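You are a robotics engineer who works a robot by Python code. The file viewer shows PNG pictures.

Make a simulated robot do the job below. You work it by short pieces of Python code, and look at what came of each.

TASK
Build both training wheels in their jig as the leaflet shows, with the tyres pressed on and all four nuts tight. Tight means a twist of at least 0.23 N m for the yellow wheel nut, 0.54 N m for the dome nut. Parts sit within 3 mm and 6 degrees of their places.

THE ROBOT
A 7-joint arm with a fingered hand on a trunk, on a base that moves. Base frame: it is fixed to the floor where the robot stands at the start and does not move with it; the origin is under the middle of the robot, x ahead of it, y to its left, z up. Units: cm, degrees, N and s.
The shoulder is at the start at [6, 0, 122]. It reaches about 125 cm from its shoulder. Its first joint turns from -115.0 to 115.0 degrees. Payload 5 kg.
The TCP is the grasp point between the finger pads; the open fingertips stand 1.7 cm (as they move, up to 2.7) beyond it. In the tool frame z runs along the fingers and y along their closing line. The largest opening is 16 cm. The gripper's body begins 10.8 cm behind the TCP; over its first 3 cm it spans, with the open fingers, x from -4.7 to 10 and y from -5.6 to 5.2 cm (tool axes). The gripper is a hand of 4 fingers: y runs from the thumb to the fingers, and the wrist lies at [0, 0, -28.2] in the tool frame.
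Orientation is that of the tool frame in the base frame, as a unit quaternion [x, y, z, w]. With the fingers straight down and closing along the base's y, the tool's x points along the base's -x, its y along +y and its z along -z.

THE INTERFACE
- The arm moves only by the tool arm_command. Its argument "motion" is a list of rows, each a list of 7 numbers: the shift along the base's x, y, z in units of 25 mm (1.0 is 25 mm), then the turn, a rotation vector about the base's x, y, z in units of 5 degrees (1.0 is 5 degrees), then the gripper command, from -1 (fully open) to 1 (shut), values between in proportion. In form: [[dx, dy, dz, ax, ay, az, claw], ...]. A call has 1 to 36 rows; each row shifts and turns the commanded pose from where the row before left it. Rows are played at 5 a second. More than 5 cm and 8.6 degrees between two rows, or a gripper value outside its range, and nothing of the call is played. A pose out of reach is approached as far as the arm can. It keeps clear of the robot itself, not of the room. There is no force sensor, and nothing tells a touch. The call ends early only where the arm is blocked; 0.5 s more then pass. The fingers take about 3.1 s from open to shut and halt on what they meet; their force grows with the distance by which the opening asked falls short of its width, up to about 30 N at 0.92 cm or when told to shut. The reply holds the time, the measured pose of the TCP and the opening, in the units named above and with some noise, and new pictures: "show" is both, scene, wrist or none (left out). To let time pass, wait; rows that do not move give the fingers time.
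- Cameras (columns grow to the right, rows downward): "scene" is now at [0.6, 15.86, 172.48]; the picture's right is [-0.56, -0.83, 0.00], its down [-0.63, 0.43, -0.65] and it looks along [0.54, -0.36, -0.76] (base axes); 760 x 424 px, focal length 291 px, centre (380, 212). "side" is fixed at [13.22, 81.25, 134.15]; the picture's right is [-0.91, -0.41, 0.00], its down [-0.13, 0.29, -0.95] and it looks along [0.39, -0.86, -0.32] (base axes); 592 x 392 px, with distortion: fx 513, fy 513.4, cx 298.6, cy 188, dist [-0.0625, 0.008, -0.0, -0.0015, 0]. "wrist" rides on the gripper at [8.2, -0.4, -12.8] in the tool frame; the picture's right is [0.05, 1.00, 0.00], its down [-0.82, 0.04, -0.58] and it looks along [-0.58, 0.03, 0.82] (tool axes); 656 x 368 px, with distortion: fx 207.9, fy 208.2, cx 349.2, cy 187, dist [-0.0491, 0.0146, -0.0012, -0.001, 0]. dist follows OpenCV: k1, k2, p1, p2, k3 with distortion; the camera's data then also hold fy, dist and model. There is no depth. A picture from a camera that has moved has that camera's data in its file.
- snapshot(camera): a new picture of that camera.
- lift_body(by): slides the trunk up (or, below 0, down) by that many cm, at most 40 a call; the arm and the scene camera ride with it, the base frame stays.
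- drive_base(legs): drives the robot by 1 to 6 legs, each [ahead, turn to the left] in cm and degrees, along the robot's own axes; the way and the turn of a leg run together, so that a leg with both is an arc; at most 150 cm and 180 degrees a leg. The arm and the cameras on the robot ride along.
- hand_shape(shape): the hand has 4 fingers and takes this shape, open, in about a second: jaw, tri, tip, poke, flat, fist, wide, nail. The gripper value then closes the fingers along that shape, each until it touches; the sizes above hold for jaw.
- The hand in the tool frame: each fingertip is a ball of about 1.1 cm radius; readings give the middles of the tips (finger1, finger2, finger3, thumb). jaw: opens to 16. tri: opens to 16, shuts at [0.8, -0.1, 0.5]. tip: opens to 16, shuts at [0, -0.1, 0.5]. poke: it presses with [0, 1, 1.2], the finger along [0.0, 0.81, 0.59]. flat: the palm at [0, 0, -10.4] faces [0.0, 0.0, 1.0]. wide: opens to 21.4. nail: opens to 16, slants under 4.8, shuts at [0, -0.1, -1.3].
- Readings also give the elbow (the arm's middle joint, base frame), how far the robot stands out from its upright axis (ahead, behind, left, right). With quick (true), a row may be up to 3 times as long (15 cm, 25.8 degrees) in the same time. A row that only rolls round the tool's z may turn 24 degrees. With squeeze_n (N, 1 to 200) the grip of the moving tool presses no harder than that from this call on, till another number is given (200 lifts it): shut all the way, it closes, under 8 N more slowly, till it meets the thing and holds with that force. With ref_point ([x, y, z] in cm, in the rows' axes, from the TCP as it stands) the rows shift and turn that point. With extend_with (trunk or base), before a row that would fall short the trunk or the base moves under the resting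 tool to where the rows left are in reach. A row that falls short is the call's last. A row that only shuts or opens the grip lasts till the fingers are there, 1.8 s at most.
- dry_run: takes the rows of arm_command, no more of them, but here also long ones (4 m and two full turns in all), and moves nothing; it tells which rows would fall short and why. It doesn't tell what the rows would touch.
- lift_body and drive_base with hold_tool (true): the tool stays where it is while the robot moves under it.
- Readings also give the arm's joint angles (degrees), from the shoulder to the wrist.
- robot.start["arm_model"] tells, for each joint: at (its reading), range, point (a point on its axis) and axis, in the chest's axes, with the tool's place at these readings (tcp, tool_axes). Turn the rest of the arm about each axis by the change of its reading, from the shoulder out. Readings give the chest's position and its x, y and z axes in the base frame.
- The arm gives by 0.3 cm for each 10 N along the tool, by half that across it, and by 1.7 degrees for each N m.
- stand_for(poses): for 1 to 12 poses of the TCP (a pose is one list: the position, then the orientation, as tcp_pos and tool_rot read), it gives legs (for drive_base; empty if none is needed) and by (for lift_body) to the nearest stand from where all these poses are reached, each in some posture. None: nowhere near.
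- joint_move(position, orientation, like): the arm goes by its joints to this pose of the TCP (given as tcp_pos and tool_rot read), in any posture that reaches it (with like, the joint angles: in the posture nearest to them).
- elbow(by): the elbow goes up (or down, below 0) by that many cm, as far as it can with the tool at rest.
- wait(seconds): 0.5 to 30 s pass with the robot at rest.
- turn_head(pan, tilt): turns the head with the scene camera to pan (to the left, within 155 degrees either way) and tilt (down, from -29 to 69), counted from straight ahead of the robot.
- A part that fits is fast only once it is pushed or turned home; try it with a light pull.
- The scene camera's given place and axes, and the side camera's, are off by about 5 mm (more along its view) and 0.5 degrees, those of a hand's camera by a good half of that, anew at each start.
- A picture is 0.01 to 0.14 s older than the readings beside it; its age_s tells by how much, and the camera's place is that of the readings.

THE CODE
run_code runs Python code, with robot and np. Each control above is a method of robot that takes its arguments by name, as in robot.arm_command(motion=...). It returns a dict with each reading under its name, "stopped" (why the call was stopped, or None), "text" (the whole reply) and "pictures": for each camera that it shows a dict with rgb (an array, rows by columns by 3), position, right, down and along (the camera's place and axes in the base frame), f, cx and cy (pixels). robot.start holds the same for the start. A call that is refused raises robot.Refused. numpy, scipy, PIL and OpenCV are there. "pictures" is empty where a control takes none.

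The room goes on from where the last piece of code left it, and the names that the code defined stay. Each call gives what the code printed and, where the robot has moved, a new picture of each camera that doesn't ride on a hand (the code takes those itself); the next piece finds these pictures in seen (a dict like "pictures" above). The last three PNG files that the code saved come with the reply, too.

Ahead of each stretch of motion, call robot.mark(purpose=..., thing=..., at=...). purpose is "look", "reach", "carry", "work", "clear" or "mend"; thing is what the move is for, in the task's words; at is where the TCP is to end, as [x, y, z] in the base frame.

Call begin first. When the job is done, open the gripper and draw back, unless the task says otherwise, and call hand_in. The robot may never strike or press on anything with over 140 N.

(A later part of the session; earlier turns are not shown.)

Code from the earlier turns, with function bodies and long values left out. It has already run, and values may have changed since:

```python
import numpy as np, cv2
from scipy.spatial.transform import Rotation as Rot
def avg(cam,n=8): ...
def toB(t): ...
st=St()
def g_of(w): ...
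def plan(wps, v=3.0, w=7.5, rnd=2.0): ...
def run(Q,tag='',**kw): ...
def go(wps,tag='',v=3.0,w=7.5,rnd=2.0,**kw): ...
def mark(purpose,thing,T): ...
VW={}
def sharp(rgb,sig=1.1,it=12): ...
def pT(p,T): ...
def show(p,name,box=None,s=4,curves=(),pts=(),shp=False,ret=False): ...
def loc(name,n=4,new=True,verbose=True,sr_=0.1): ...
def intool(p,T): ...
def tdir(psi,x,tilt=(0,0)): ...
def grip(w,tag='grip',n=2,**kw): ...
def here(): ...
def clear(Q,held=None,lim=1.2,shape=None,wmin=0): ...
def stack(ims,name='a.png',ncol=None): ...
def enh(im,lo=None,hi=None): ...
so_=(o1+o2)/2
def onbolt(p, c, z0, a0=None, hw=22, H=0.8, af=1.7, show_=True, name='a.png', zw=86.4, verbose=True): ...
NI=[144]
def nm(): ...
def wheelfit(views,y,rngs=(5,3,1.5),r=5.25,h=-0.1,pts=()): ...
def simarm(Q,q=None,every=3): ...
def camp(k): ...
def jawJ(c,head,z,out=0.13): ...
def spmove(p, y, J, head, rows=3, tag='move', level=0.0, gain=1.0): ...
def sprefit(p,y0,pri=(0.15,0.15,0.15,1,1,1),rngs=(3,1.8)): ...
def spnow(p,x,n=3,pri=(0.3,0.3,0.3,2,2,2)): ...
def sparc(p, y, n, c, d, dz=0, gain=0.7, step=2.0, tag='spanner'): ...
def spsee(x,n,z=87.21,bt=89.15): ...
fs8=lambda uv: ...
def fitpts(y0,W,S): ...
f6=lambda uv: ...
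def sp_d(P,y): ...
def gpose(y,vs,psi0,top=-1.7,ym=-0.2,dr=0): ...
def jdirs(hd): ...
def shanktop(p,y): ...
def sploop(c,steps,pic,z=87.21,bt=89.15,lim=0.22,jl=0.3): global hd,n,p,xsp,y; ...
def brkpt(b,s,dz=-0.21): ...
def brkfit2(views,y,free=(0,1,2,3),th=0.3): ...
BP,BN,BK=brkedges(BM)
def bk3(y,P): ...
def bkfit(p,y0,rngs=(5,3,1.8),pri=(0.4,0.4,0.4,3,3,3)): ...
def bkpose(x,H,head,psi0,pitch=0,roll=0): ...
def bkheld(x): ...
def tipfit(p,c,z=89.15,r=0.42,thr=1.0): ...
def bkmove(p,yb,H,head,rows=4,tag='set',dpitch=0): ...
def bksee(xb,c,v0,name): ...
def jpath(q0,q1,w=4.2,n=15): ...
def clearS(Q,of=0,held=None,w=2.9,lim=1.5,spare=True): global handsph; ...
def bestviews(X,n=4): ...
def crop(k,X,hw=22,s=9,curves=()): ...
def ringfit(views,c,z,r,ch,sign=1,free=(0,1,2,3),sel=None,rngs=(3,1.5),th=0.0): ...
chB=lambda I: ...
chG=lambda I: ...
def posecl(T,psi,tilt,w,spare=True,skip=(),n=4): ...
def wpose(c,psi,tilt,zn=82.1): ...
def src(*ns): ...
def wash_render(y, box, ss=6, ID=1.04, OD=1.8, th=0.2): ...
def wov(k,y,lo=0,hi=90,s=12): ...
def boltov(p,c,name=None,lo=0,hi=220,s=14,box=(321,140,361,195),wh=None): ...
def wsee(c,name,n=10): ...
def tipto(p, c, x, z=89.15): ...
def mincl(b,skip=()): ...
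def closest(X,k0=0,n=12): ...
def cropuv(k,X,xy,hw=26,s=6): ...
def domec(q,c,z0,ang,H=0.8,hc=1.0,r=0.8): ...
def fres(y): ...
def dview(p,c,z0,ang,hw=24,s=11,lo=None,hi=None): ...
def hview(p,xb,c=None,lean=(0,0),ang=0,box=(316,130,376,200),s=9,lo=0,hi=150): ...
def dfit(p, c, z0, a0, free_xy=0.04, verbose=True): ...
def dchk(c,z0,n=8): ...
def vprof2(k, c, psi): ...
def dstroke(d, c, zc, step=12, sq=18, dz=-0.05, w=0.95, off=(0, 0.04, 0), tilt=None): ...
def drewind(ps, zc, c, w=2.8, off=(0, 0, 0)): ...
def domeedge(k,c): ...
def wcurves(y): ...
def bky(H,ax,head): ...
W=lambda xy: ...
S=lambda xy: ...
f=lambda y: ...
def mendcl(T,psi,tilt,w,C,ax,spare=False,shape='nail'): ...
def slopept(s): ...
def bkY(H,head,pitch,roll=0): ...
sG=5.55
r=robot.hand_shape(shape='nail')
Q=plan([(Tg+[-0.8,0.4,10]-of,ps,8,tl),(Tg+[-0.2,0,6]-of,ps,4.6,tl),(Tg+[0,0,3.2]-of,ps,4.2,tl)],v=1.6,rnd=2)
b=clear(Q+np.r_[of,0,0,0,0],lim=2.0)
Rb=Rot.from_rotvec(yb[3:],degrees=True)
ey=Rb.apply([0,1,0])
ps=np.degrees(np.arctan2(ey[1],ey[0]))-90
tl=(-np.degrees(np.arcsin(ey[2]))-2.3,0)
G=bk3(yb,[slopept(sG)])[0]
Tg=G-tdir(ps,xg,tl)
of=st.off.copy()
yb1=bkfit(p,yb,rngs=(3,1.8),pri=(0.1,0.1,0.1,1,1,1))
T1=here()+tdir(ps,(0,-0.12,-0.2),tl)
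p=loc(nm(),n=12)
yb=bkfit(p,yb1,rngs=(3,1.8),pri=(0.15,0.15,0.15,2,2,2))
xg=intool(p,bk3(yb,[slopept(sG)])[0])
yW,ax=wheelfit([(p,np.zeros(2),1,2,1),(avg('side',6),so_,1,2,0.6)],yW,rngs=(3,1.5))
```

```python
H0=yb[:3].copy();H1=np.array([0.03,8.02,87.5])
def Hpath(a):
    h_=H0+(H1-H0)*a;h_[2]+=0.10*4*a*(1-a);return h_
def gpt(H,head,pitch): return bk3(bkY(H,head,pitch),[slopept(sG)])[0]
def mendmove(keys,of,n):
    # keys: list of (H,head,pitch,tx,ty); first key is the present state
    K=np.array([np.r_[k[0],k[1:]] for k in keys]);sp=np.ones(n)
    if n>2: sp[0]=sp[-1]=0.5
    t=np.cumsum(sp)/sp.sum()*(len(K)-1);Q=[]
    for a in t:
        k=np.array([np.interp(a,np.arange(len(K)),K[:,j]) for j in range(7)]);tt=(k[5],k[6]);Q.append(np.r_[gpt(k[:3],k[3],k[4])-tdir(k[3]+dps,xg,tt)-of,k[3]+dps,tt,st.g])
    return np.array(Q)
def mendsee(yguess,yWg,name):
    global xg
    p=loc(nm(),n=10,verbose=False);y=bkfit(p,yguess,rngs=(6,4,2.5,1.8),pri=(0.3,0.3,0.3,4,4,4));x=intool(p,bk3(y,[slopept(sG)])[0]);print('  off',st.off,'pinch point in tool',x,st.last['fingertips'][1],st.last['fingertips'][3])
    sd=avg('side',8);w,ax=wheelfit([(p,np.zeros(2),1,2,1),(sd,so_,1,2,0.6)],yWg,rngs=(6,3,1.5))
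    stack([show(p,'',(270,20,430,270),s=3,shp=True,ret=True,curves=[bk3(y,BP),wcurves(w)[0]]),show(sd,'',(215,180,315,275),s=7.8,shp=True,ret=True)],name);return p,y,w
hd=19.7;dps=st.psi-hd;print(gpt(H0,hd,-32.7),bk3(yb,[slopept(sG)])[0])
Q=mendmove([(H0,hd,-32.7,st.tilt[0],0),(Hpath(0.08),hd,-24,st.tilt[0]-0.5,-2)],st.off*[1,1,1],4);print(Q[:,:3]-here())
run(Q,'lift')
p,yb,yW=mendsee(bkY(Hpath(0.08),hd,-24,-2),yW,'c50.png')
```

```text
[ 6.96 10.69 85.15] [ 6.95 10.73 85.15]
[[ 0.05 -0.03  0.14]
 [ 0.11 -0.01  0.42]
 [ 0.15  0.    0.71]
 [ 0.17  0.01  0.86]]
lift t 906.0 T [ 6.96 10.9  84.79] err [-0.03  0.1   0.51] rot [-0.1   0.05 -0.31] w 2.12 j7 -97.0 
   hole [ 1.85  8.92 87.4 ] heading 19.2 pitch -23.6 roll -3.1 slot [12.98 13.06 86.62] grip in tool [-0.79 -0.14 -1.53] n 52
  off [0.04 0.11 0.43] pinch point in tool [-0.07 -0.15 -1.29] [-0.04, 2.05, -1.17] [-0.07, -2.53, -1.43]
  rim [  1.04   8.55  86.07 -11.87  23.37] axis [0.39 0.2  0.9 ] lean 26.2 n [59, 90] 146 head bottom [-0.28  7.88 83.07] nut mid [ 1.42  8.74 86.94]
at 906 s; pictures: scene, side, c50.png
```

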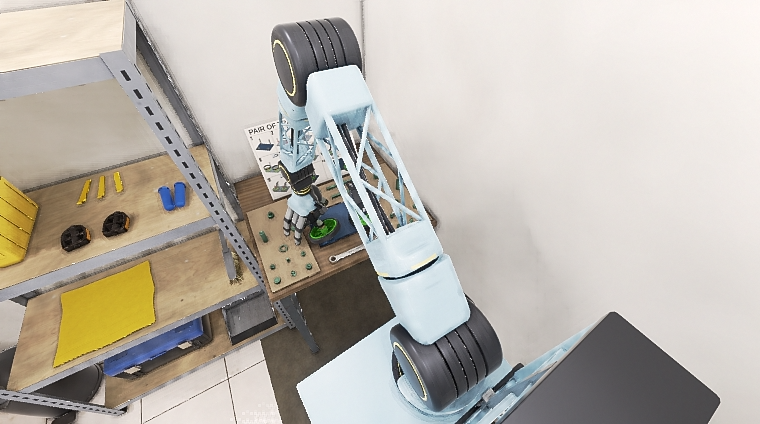

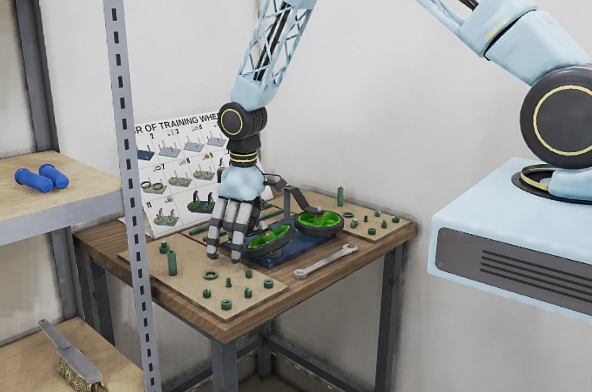

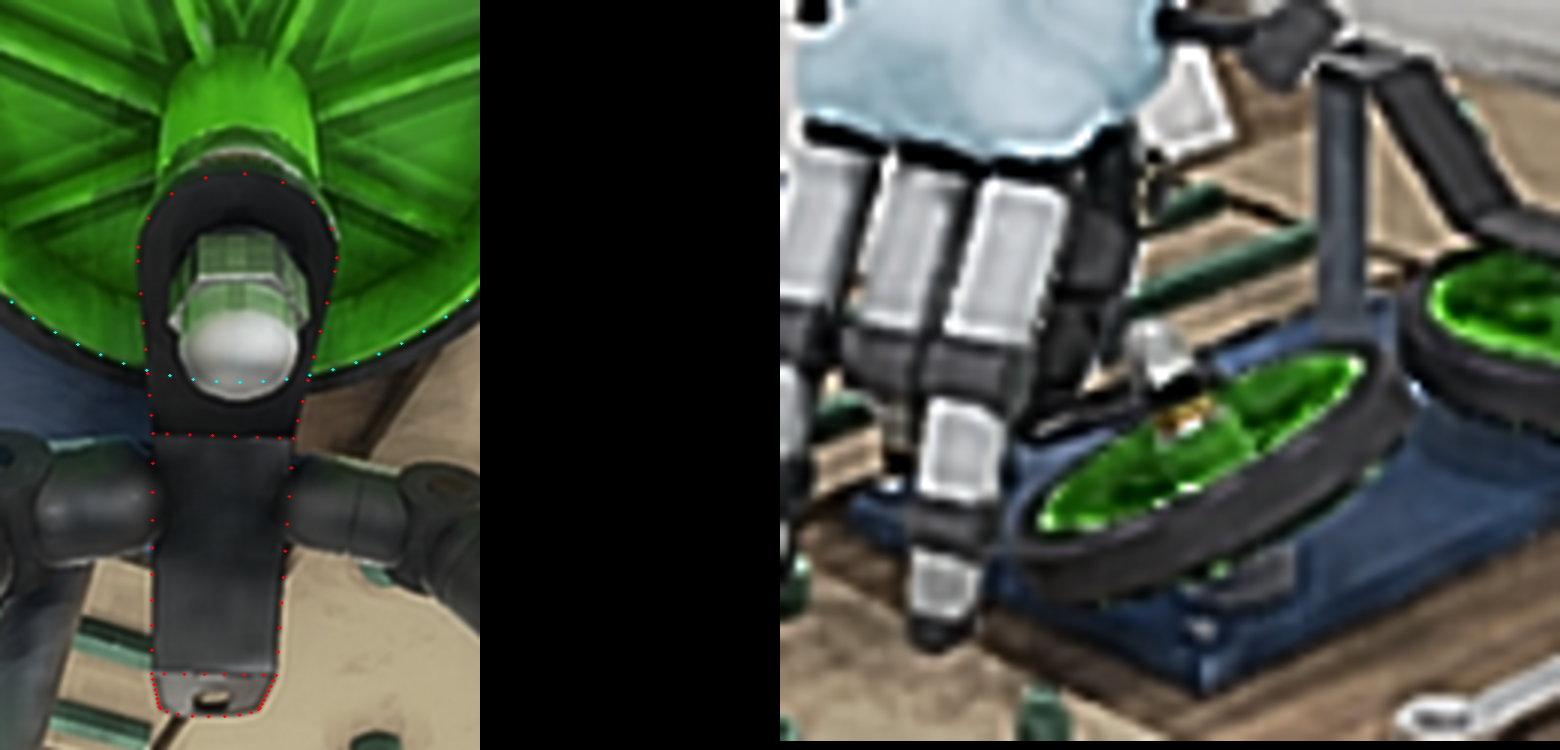

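```python
xg=np.array([-0.05,-0.15,-1.3])
def wguess(a):
    return np.array([1.05*(1-a),8+0.55*(1-a),86.1+0.1*4*a*(1-a),-11.9*(1-a),23.5*(1-a)])
Q=mendmove([(yb[:3],hd,-23.6,st.tilt[0],-2),(Hpath(0.3),hd,-17.5,0.3,-3.5),(Hpath(0.52),hd,-11.5,-0.5,-5)],st.off,7);print(Q[0,:3]-here())
run(Q,'right')
p,yb,yW=mendsee(bkY(Hpath(0.52),hd,-11.5,-1),wguess(0.5),'c51.png')
```

```text
[-0.03 -0.04  0.11]
right t 907.8 T [ 6.26 10.63 86.05] err [-0.07  0.19  0.42] rot [0.09 0.34 0.05] w 2.09 j7 -99.8 
   hole [ 1.09  8.45 87.79] heading 19.5 pitch -13.1 roll -0.6 slot [12.22 12.43 89.19] grip in tool [-0.86 -0.21 -1.74] n 35
  off [0.   0.1  0.39] pinch point in tool [-0.18 -0.2  -1.41] [-0.04, 2.05, -1.17] [-0.07, -2.53, -1.43]
  rim [ 0.48  8.25 86.38 -6.11 13.98] axis [0.24 0.11 0.96] lean 15.3 n [58, 83] 137 head bottom [-0.33  7.89 83.15] nut mid [ 0.72  8.35 87.32]
at 908 s; pictures: scene, side, c51.png
```

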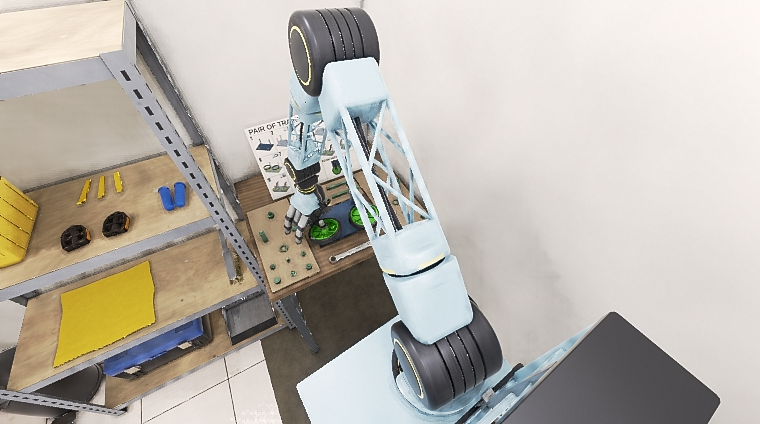

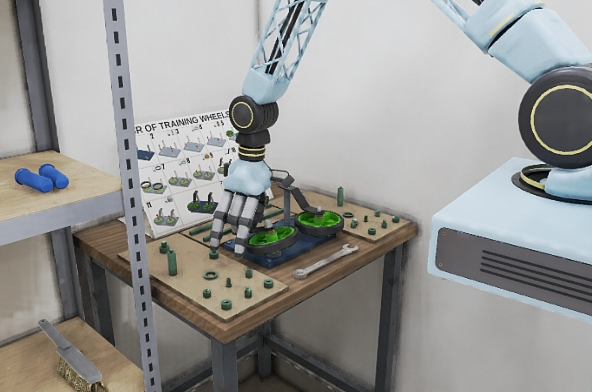

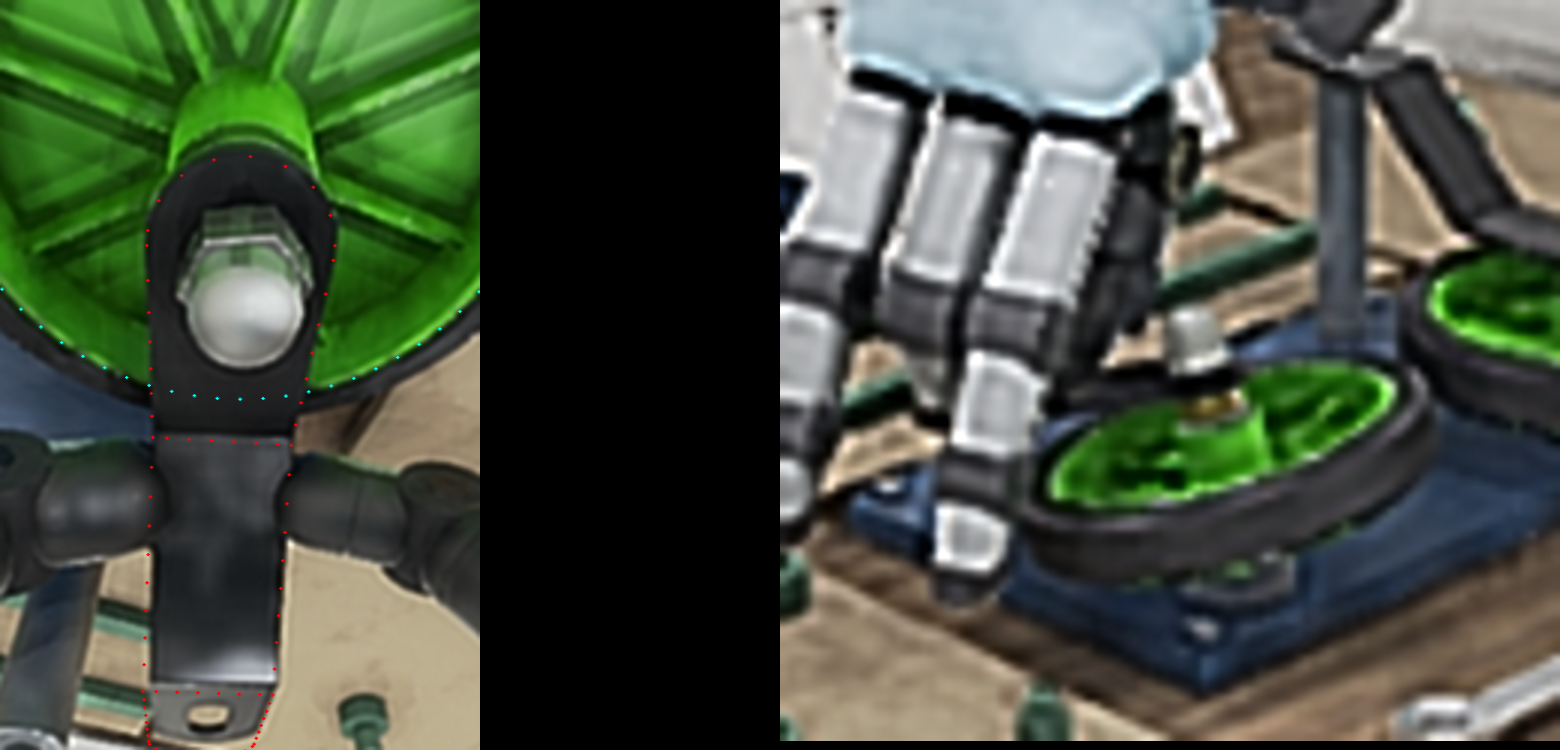

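```python
Hn=yb[:3]-[0.1,0,0.1]
Q=mendmove([(Hn,hd,-13,st.tilt[0],-5),(Hpath(0.58)+[0,0,0.1],hd,-7,-1,-6.5),(Hpath(0.68),hd,-3.5,-1.3,-7.5)],st.off,5);print(Q[:,:3]-here())
run(Q,'right')
p,yb,yW=mendsee(bkY(Hpath(0.68),hd,-3.5,0),wguess(0.68),'c52.png')
```

```text
[[ 0.02 -0.    0.17]
 [-0.03 -0.02  0.45]
 [-0.11 -0.05  0.66]
 [-0.21 -0.09  0.78]
 [-0.26 -0.11  0.85]]
right t 909.3 T [ 6.   10.36 86.97] err [-0.08  0.03  0.5 ] rot [ 0.06  0.29 -0.06] w 2.09 j7 -100.9 
   hole [ 0.83  8.22 87.81] heading 20.4 pitch -6.4 roll 0.3 slot [11.69 12.23 90.57] grip in tool [-0.77 -0.13 -1.53] n 55
  off [0.1  0.04 0.49] pinch point in tool [-0.12 -0.13 -1.15] [-0.04, 2.05, -1.17] [-0.07, -2.53, -1.43]
  rim [ 0.35  8.12 86.46 -3.24  8.96] axis [0.16 0.06 0.99] lean 9.5 n [58, 80] 133 head bottom [-0.17  7.93 83.15] nut mid [ 0.51  8.18 87.41]
at 909 s; pictures: scene, side, c52.png
```

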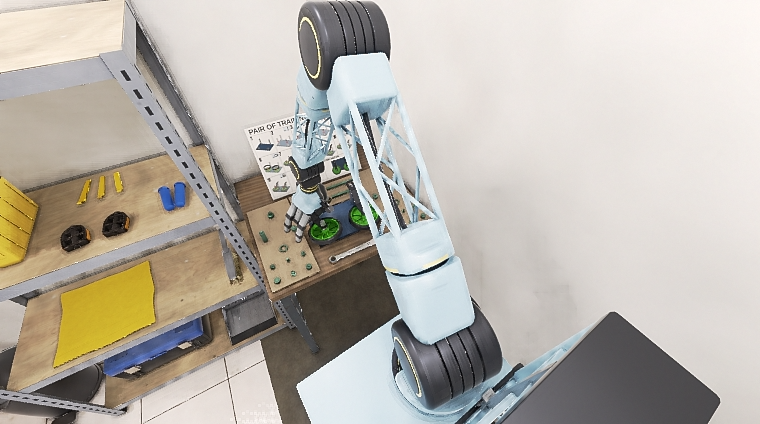

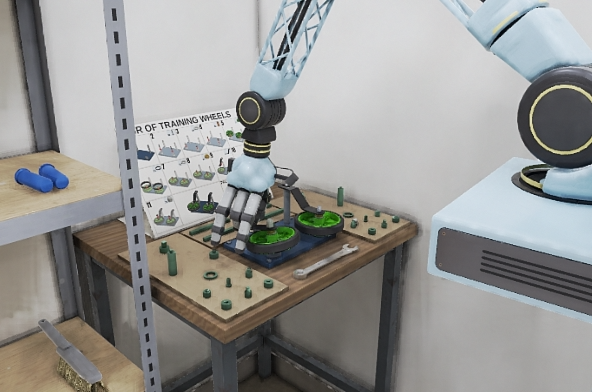

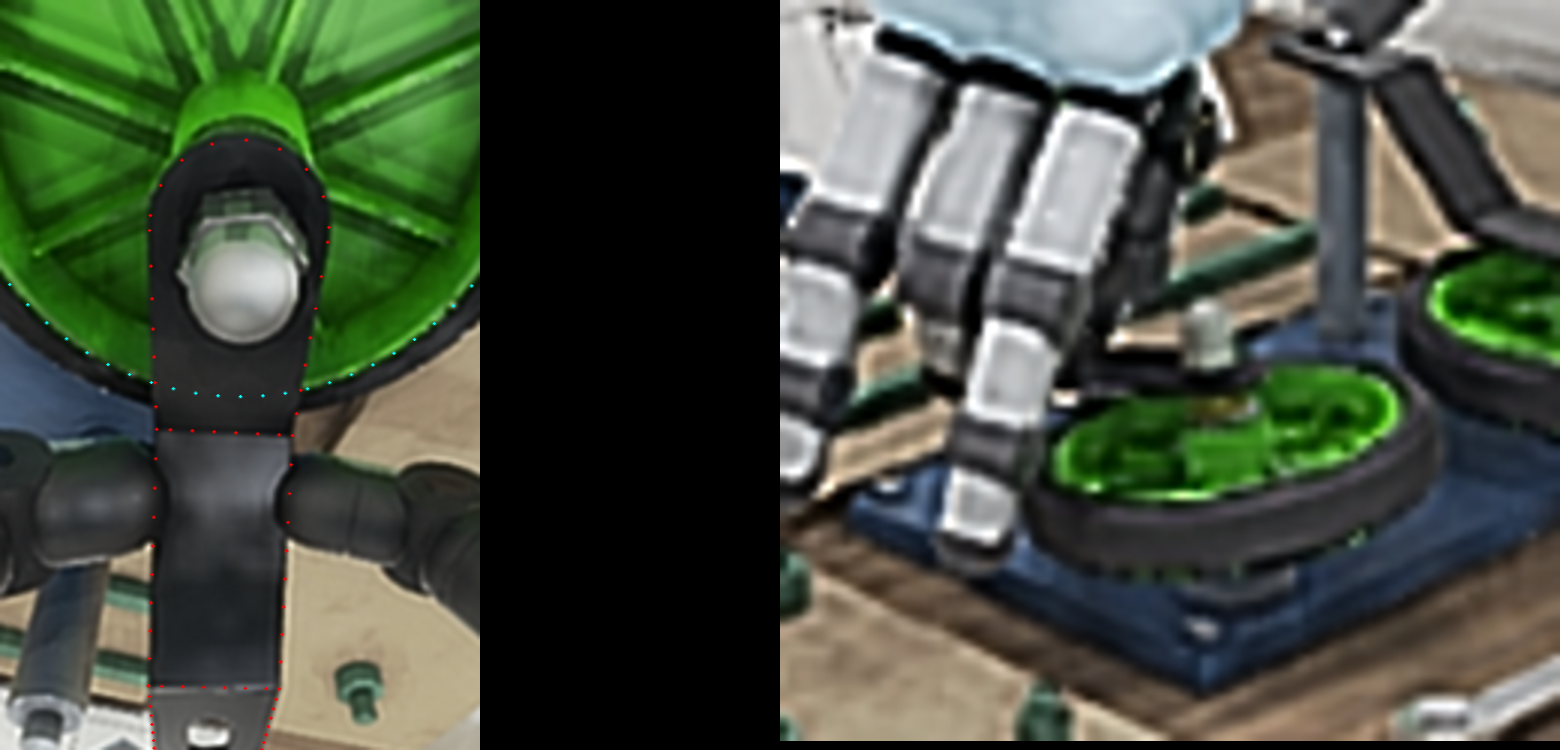

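```python
c_=closest([0,8,87],255,40)
print([(a[1],round(a[0],1),a[3],a[4],VW[a[1]]['read']['t']) for a in c_])
ks=['w386','w387','w388','w389','w390']
print(NI)
def ycrop(k,X,hw=26,s=7):
    q=camp(k);uv=pT(q,X)[0];im=show(dict(q,rgb=enh(sharp(q['rgb']),0,150)),'',(uv[0]-hw,uv[1]-hw*0.7,uv[0]+hw,uv[1]+hw*0.7),s=s,ret=True);cv2.putText(im,k,(3,14),0,0.5,(255,255,255),1);return im
stack([ycrop('w385',[1.44,8.8,87]),ycrop('w386',[1.44,8.8,87]),ycrop('w387',[1.44,8.8,87]),ycrop('w388',[1.42,8.74,87]),ycrop('w389',[0.72,8.35,87.3]),ycrop('w390',[0.5,8.18,87.4])],'c53.png',3)
```

```text
[('w386', np.float64(9.3), 86, 162, 902.4), ('w387', np.float64(9.4), 86, 169, 904.8), ('w388', np.float64(10.1), 85, -179, 906.0), ('w389', np.float64(11.2), 79, -150, 907.8), ('w361', np.float64(11.4), 52, 152, 807.3), ('w360', np.float64(11.6), 51, 153, 804.9), ('w390', np.float64(11.8), 76, -148, 909.3), ('w385', np.float64(12.7), 88, 167, 900.8), ('w297', np.float64(12.7), 84, 123, 682.4), ('w359', np.float64(13.2), 58, 151, 803.6), ('w335', np.float64(13.8), 82, -149, 739.7), ('w336', np.float64(13.9), 82, -149, 741.8), ('w362', np.float64(14.1), 60, 152, 808.8), ('w312', np.float64(14.4), 65, 165, 702.1), ('w334', np.float64(14.5), 82, -151, 738.4), ('w255', np.float64(15.3), 59, -63, 584.4), ('w276', np.float64(15.4), 60, -8, 622.4), ('w295', np.float64(15.5), 85, 129, 679.6), ('w333', np.float64(15.6), 83, -150, 737.4), ('w280', np.float64(15.8), 60, -20, 626.6), ('w278', np.float64(15.8), 60, -8, 625.2), ('w279', np.float64(15.8), 60, -13, 626.0), ('w277', np.float64(15.8), 60, -8, 624.1), ('w282', np.float64(15.9), 60, -31, 628.0), ('w281', np.float64(15.9), 60, -25, 627.4), ('w283', np.float64(15.9), 60, -37, 628.8), ('w357', np.float64(15.9), 60, -149, 796.5), ('w284', np.float64(16.0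), 59, -43, 629.6), ('w275', np.float64(16.1), 61, -8, 621.7), ('w285', np.float64(16.3), 61, -45, 630.9), ('w356', np.float64(16.5), 62, -150, 795.1), ('w332', np.float64(16.8), 83, -146, 736.0), ('w380', np.float64(16.9), 63, -93, 884.9), ('w381', np.float64(16.9), 63, 177, 889.0), ('w378', np.float64(17.0), 62, 12, 876.6), ('w377', np.float64(17.0), 63, 134, 874.0), ('w371', np.float64(17.0), 62, -110, 836.6), ('w368', np.float64(17.0), 62, 37, 819.5), ('w366', np.float64(17.1), 63, -113, 814.3), ('w369', np.float64(17.1), 62, -113, 822.8)]
[390]
at 909 s; pictures: c53.png
```

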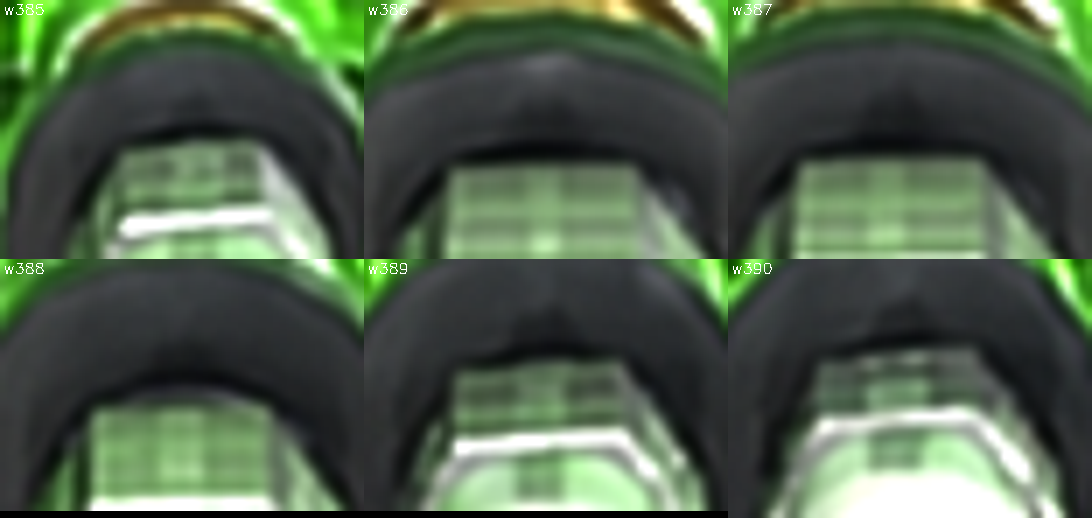

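```python
ims=[]
for k in('w295','w297','w312','w332'):
    q=camp(k)
    try:
        y_,im=onbolt(q,(0,8),87.21,None,show_=False,hw=24);ims.append(cv2.resize(im,(380,380)))
    except Exception as e: print(k,e)
stack(ims,'c54.png',4)
ims=[]
for k,hw in(('w380',22),('w381',22),('w383',22),('w385',30),('w386',34),('w387',34)):
    q=camp(k);X={'w380':[0.6,8.95,86.6],'w381':[1.2,7.9,86.6],'w383':[1.0,6.6,86.6]}.get(k,[1.25,8.7,86.55]);uv=pT(q,X)[0]
    if k>='w385': uv=uv+[0,-18]
    im=show(dict(q,rgb=enh(sharp(q['rgb']),0,140)),'',(uv[0]-hw,uv[1]-hw*0.6,uv[0]+hw,uv[1]+hw*0.6),s=480/2/hw,ret=True);cv2.putText(im,k+' %s'%(np.array([uv[0]-hw,uv[1]-hw*0.6]).astype(int)),(3,14),0,0.5,(255,255,255),1);ims.append(im)
stack(ims,'c55.png',3)
```

```text
w295 boolean index did not match indexed array along axis 0; size of axis is 0 but size of corresponding boolean axis is 48
w297 boolean index did not match indexed array along axis 0; size of axis is 0 but size of corresponding boolean axis is 48
w312 boolean index did not match indexed array along axis 0; size of axis is 0 but size of corresponding boolean axis is 48
  nut top 90.13 ang 15.8 axis [-0.58  8.37] in tool [6.76 0.18 1.35] cost 359
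at 909 s; pictures: c54.png, c55.png
```

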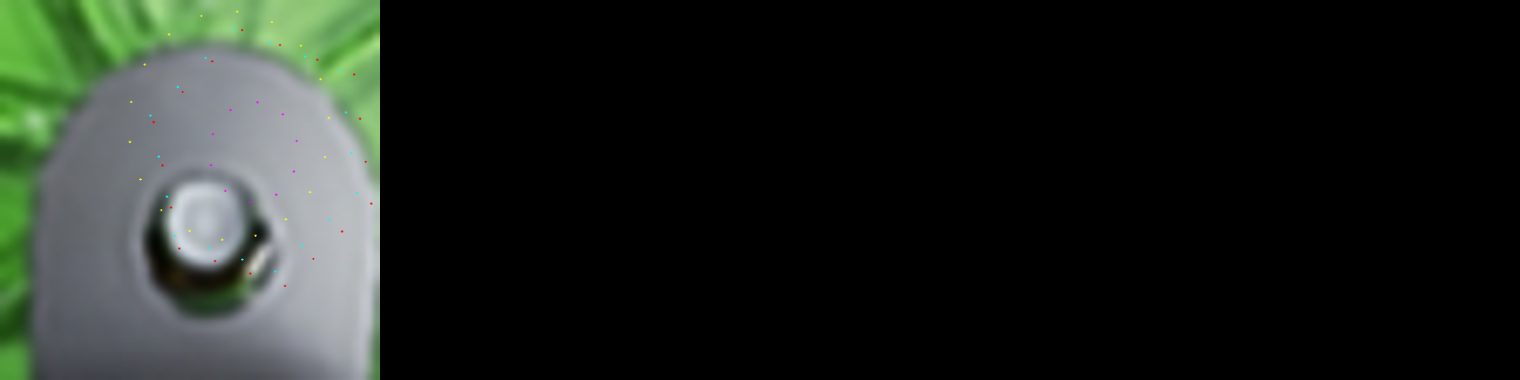

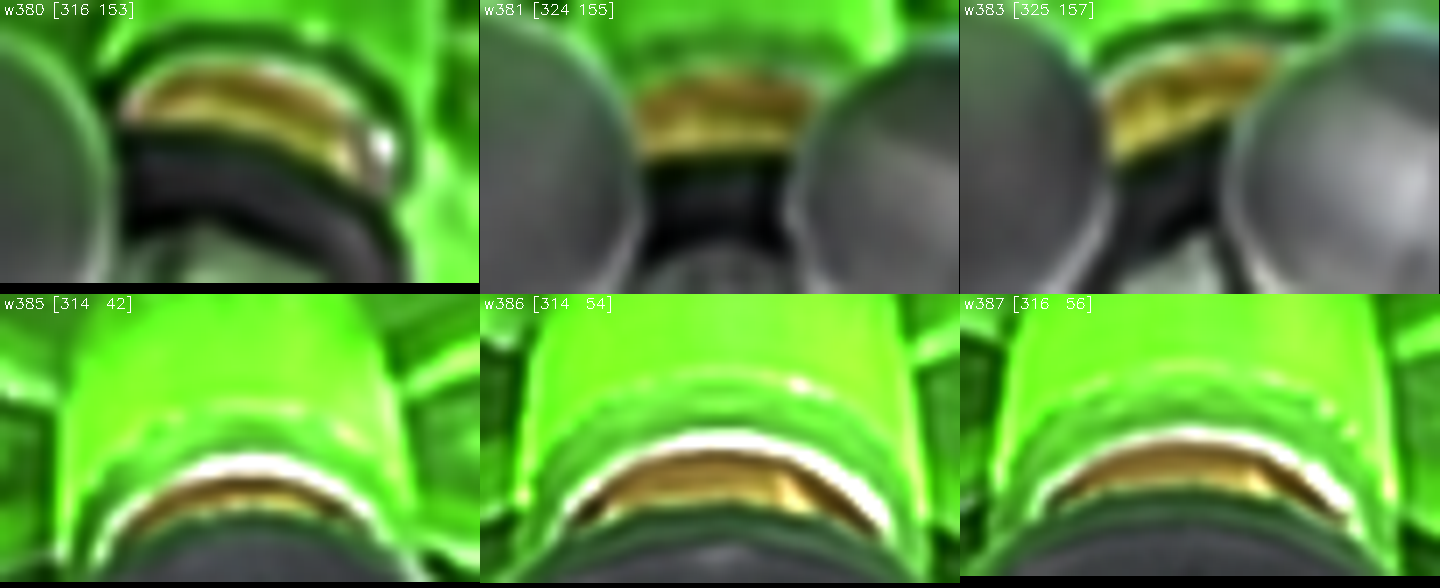

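```python
ims=[]
for i in list(range(295,332)):
    k='w%d'%i
    if k not in VW: continue
    q=camp(k);d=toB(np.array([0,8,87.]))-q['position'];uv=pT(q,[0,8,87])[0]
    if d@q['along']<3 or not(15<uv[0]<640 and 12<uv[1]<200) or np.linalg.norm(d)>24: continue
    # top view resampled at the nut's top level: u up, v left
    g=np.arange(-1.8,1.8,0.018);P=np.array([[[-a,8-b,87.21] for b in g] for a in g]);w=pT(q,P.reshape(-1,3)).reshape(len(g),len(g),2).astype(np.float32)
    im=cv2.remap(enh(sharp(q['rgb']),0,190),w[...,0],w[...,1],cv2.INTER_CUBIC).copy();cv2.putText(im,'%s %.0f t%.0f'%(k,np.linalg.norm(d),VW[k]['read']['t']),(3,14),0,0.45,(255,255,255),1);ims.append(im)
print(len(ims));stack(ims,'c56.png',7)
```

```text
16
at 909 s; pictures: c56.png
```

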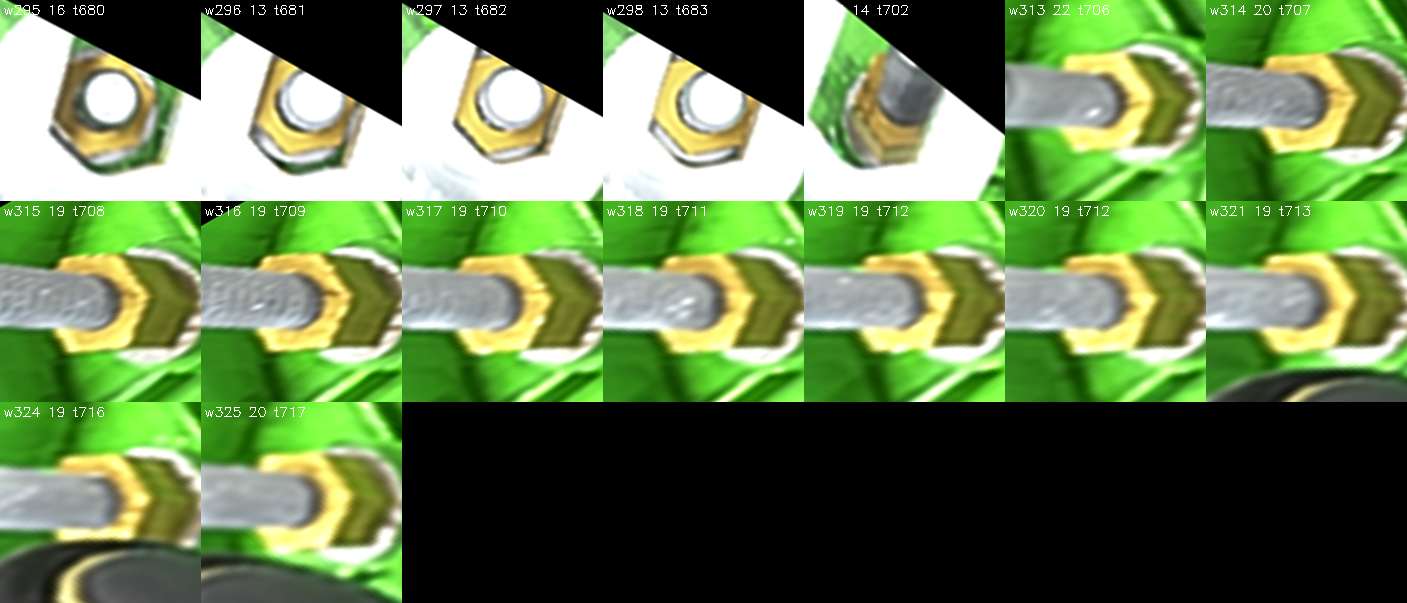

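```python
Hb=np.array([-0.05,7.97]);lean0=yb[:2]-Hb;print(lean0,here()+st.off,st.psi,st.tilt)
G0=here()+st.off+tdir(st.psi,xg,st.tilt)
def swing(d,dz=0,dr=0):
    Rz=Rot.from_rotvec([0,0,d],degrees=True);v=np.r_[G0[:2]-Hb,0];v*=1+dr/np.linalg.norm(v);return np.r_[Hb,G0[2]+dz]+Rz.apply(v)
for d in(0,10,20,25,30):
    for ty in(-7.5,-12):
        tt=(st.tilt[0],ty);print(d,ty,mendcl(swing(d)-tdir(st.psi+d,xg,tt),st.psi+d,tt,2.5,yW[:3],np.array([0.12,0.1,0.99]),True))
def flatang(k,c,z):
    # dome nut: direction of the near flat's upper edge (a bright line), from a top view resampled at that level
    q=camp(k);g=np.arange(-1.5,1.5,0.01);P=np.array([[[c[0]-a,c[1]-b,z] for b in g] for a in g]);w=pT(q,P.reshape(-1,3)).reshape(len(g),len(g),2).astype(np.float32)
    im=cv2.remap(enh(sharp(q['rgb']),0,190),w[...,0],w[...,1],cv2.INTER_CUBIC).copy();cv2.putText(im,k,(3,14),0,0.45,(255,255,255),1);return im
stack([flatang('w390',(0.95,8.3),88.9),flatang('w389',(1.3,8.55),88.85),flatang('w388',(2.3,9.1),88.4)],'c57.png')
```

```text
[0.88 0.25] [ 6.17 10.37 86.96] 20.885598335469865 [-1.3 -7.5]
0 -7.5 [('wheel', 1.47), ('postL', 1.92), ('pegDL', 3.01), ('nut', 4.08)]
0 -12 [('wheel', 1.46), ('postL', 1.96), ('pegDL', 2.93), ('nut', 4.07)]
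10 -7.5 [('postL', 0.97), ('wheel', 1.58), ('pegDL', 2.34), ('nut', 4.01)]
10 -12 [('postL', 1.01), ('wheel', 1.57), ('pegDL', 2.15), ('nut', 4.01)]
20 -7.5 [('postL', 0.34), ('wheel', 1.66), ('pegDL', 2.3), ('nut', 3.97)]
20 -12 [('postL', 0.58), ('wheel', 1.65), ('pegDL', 2.08), ('nut', 3.96)]
25 -7.5 [('postL', -0.03), ('wheel', 1.69), ('pegDL', 2.44), ('nut', 3.95)]
25 -12 [('postL', 0.24), ('wheel', 1.68), ('pegDL', 2.19), ('nut', 3.95)]
30 -7.5 [('postL', -0.11), ('wheel', 1.67), ('pegDL', 2.78), ('nut', 3.95)]
30 -12 [('postL', 0.06), ('wheel', 1.67), ('pegDL', 2.51), ('nut', 3.95)]
at 909 s; pictures: c57.png
```

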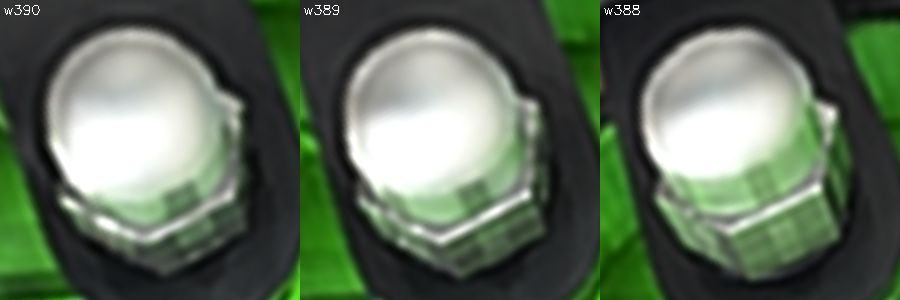

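```python
of=st.off.copy();ps0=st.psi;t0=st.tilt.copy()
Q=[]
for a in (0.08,0.24,0.42,0.6,0.78,0.92,1.0):
    d=19*a;tt=(t0[0],t0[1]+(-12-t0[1])*a);Q.append(np.r_[swing(d,0.08*min(1,3*a))-tdir(ps0+d,xg,tt)-of,ps0+d,tt,st.g])
run(np.array(Q),'swing')
Rz=Rot.from_rotvec([0,0,19],degrees=True);Hg=np.r_[Hb,0]+Rz.apply(yb[:3]-np.r_[Hb,0])
p,yb,yW=mendsee(bkY(Hg,39,-5.5,0),np.array([0.3,8.25,86.4,-6,7]),'c58.png')
stack([flatang('w390',(0.95,8.3),88.9),flatang('w%d'%NI[0],yb[:2]*1.0+0.25*(yb[:2]-Hb),yb[2]+1.1)],'c59.png')
```

```text
swing t 911.0 T [ 5.03 12.43 87.1 ] err [-0.    0.14  0.54] rot [-0.06  0.06 -0.4 ] w 2.09 j7 -114.5 
   hole [ 0.64  8.6  87.84] heading 39.5 pitch -5.9 roll -0.2 slot [ 9.54 15.96 90.7 ] grip in tool [-0.81 -0.15 -1.5 ] n 53
  off [-0.    0.17  0.46] pinch point in tool [-0.13 -0.16 -1.17] [-0.04, 2.05, -1.17] [-0.07, -2.53, -1.43]
  rim [ 0.27  8.27 86.43 -6.35  7.15] axis [0.12 0.11 0.99] lean 9.6 n [56, 54] 106 head bottom [-0.15  7.9  83.13] nut mid [ 0.39  8.38 87.39]
at 911 s; pictures: scene, side, c58.png, c59.png
```

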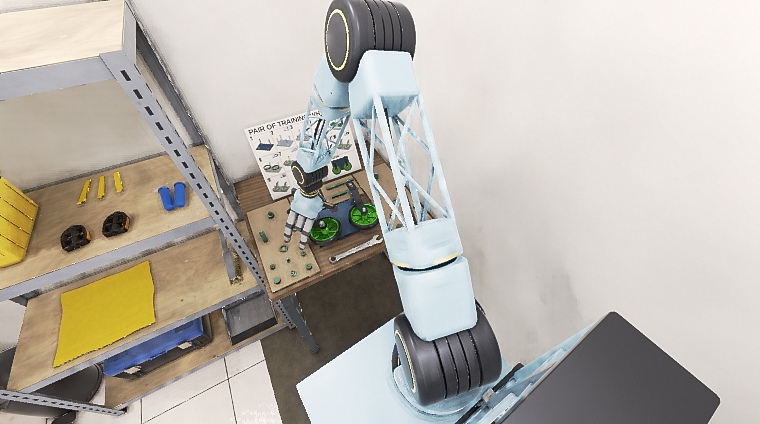

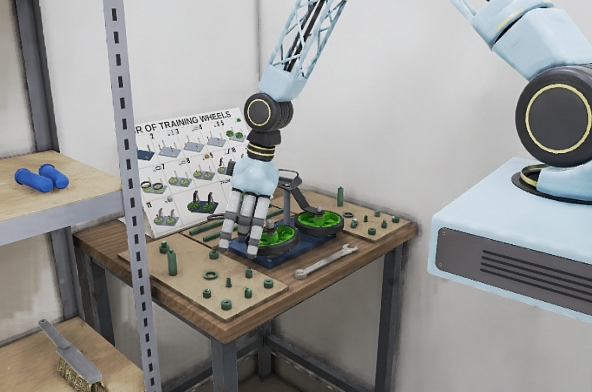

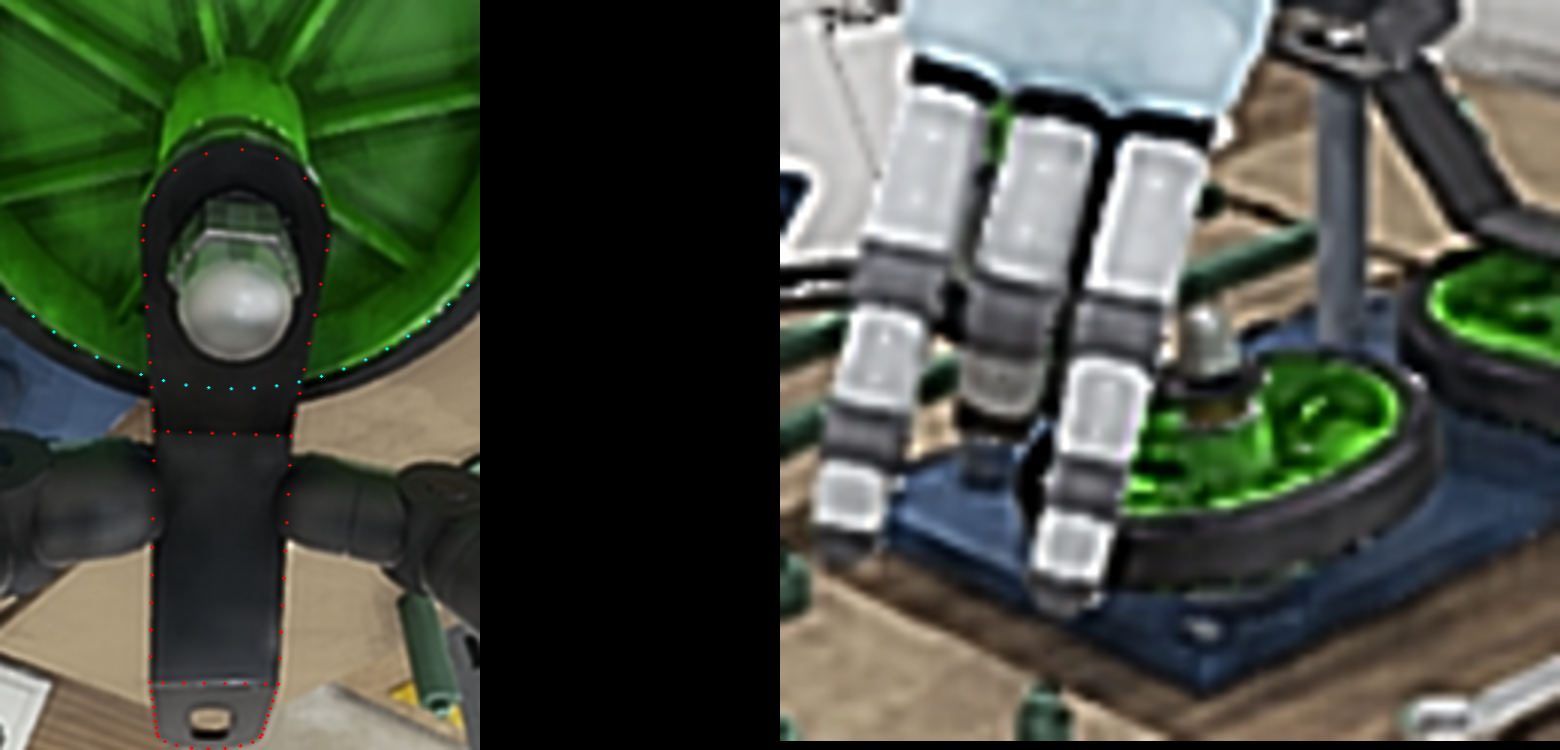

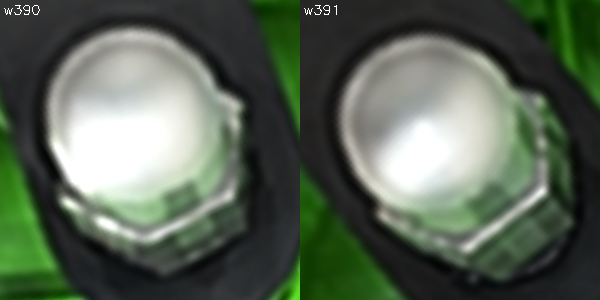

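```python
G0=here()+st.off+tdir(st.psi,xg,st.tilt)
for d in(0,6,12,16,20):
    for ty in(-12,-17,-21):
        tt=(st.tilt[0],ty);print(d,ty,mendcl(swing(d)-tdir(st.psi+d,xg,tt),st.psi+d,tt,2.5,yW[:3],np.array([0.08,0.14,0.99]),True))
print(st.last['joint angles'])
Q=np.array([np.r_[swing(16*a)-tdir(st.psi+16*a,xg,(st.tilt[0],-12-7*a)),st.psi+16*a,st.tilt[0],-12-7*a,st.g] for a in np.linspace(0.1,1,7)]);simarm(Q,every=2)
```

```text
0 -12 [('postL', 0.7), ('wheel', 1.55), ('pegDL', 2.13), ('nut', 4.01)]
0 -17 [('postL', 0.84), ('wheel', 1.54), ('pegDL', 1.91), ('boardL', 3.91)]
0 -21 [('postL', 0.91), ('wheel', 1.54), ('pegDL', 1.75), ('boardL', 3.75)]
6 -12 [('postL', 0.33), ('wheel', 1.62), ('pegDL', 2.24), ('nut', 3.96)]
6 -17 [('postL', 0.63), ('wheel', 1.62), ('pegDL', 1.98), ('boardL', 3.91)]
6 -21 [('postL', 0.85), ('wheel', 1.61), ('pegDL', 1.78), ('boardL', 3.75)]
12 -12 [('postL', 0.2), ('wheel', 1.68), ('pegDL', 2.67), ('pegIL', 3.89)]
12 -17 [('postL', 0.4), ('wheel', 1.68), ('pegDL', 2.38), ('pegIL', 3.75)]
12 -21 [('postL', 0.58), ('wheel', 1.67), ('pegDL', 2.16), ('pegIL', 3.67)]
16 -12 [('postL', 0.33), ('wheel', 1.72), ('pegDL', 3.1), ('pegIL', 3.66)]
16 -17 [('postL', 0.44), ('wheel', 1.71), ('pegDL', 2.81), ('pegIL', 3.49)]
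16 -21 [('postL', 0.55), ('wheel', 1.7), ('pegDL', 2.58), ('pegIL', 3.37)]
20 -12 [('postL', 0.61), ('wheel', 1.75), ('pegIL', 3.55), ('pegILp', 3.55)]
20 -17 [('postL', 0.63), ('wheel', 1.74), ('pegDL', 3.32), ('pegIL', 3.34)]
20 -21 [('postL', 0.67), ('wheel', 1.73), ('pegDL', 3.09), ('pegIL', 3.19)]
[17.6, 44.9, 18.3, 113.1, -16.0, 15.6, -114.5]
0 [ 5. 13. 87. 41.] q [  19.   45.   19.  113.  -17.   15. -116.] elbow [-21.  -2. 154.] wrist [  1.   8. 115.] err 0.0
2 [ 5. 13. 87. 46.] q [  22.   46.   23.  114.  -18.   14. -120.] elbow [-21.  -4. 154.] wrist [  0.   7. 114.] err 0.0
4 [ 4. 13. 87. 51.] q [  26.   47.   26.  115.  -20.   13. -125.] elbow [-22.  -6. 153.] wrist [ -1.   7. 114.] err 0.0
6 [ 4. 14. 87. 56.] q [  30.   48.   30.  116.  -22.   13. -129.] elbow [-22.  -9. 152.] wrist [ -1.   6. 114.] err 0.0
at 911 s; pictures: none, as the robot has not moved
```

```python
of=st.off.copy();ps0=st.psi;t0=st.tilt.copy();D=14
Q=[]
for a in (0.04,0.2,0.42,0.66,0.88,1.0):
    d=D*a;tt=(t0[0],t0[1]+(-19-t0[1])*min(1,1.5*a));Q.append(np.r_[swing(d,0.15*min(1,0.5+3*a),0.03)-tdir(ps0+d,xg,tt)-of,ps0+d,tt,st.g])
run(np.array(Q),'swing')
Rz=Rot.from_rotvec([0,0,D],degrees=True);Hg=np.r_[Hb,0]+Rz.apply(yb[:3]-np.r_[Hb,0])
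p,yb,yW=mendsee(bkY(Hg,39.5+D,-4.5,0),np.array([0.2,8.3,86.4,-7.5,5.5]),'c60.png')
stack([flatang('w391',(0.8,8.75),88.9),flatang('w%d'%NI[0],yb[:2]*1.0+0.25*(yb[:2]-Hb),yb[2]+1.1)],'c61.png')
```

```text
swing t 912.7 T [ 3.7  13.75 87.15] err [-0.2   0.21  0.4 ] rot [-0.04 -0.04 -0.31] w 2.08 j7 -127.0 
   hole [ 0.41  8.69 87.89] heading 53.7 pitch -3.9 roll -0.7 slot [ 7.14 17.94 91.16] grip in tool [-0.74 -0.16 -1.52] n 43
  off [-0.06  0.18  0.51] pinch point in tool [-0.03 -0.17 -1.25] [-0.04, 2.05, -1.17] [-0.07, -2.53, -1.43]
  rim [ 0.18  8.33 86.35 -5.95  3.73] axis [0.06 0.1  0.99] lean 7.0 n [55, 59] 105 head bottom [-0.04  7.98 83.03] nut mid [ 0.24  8.43 87.32]
at 913 s; pictures: scene, side, c60.png, c61.png
```

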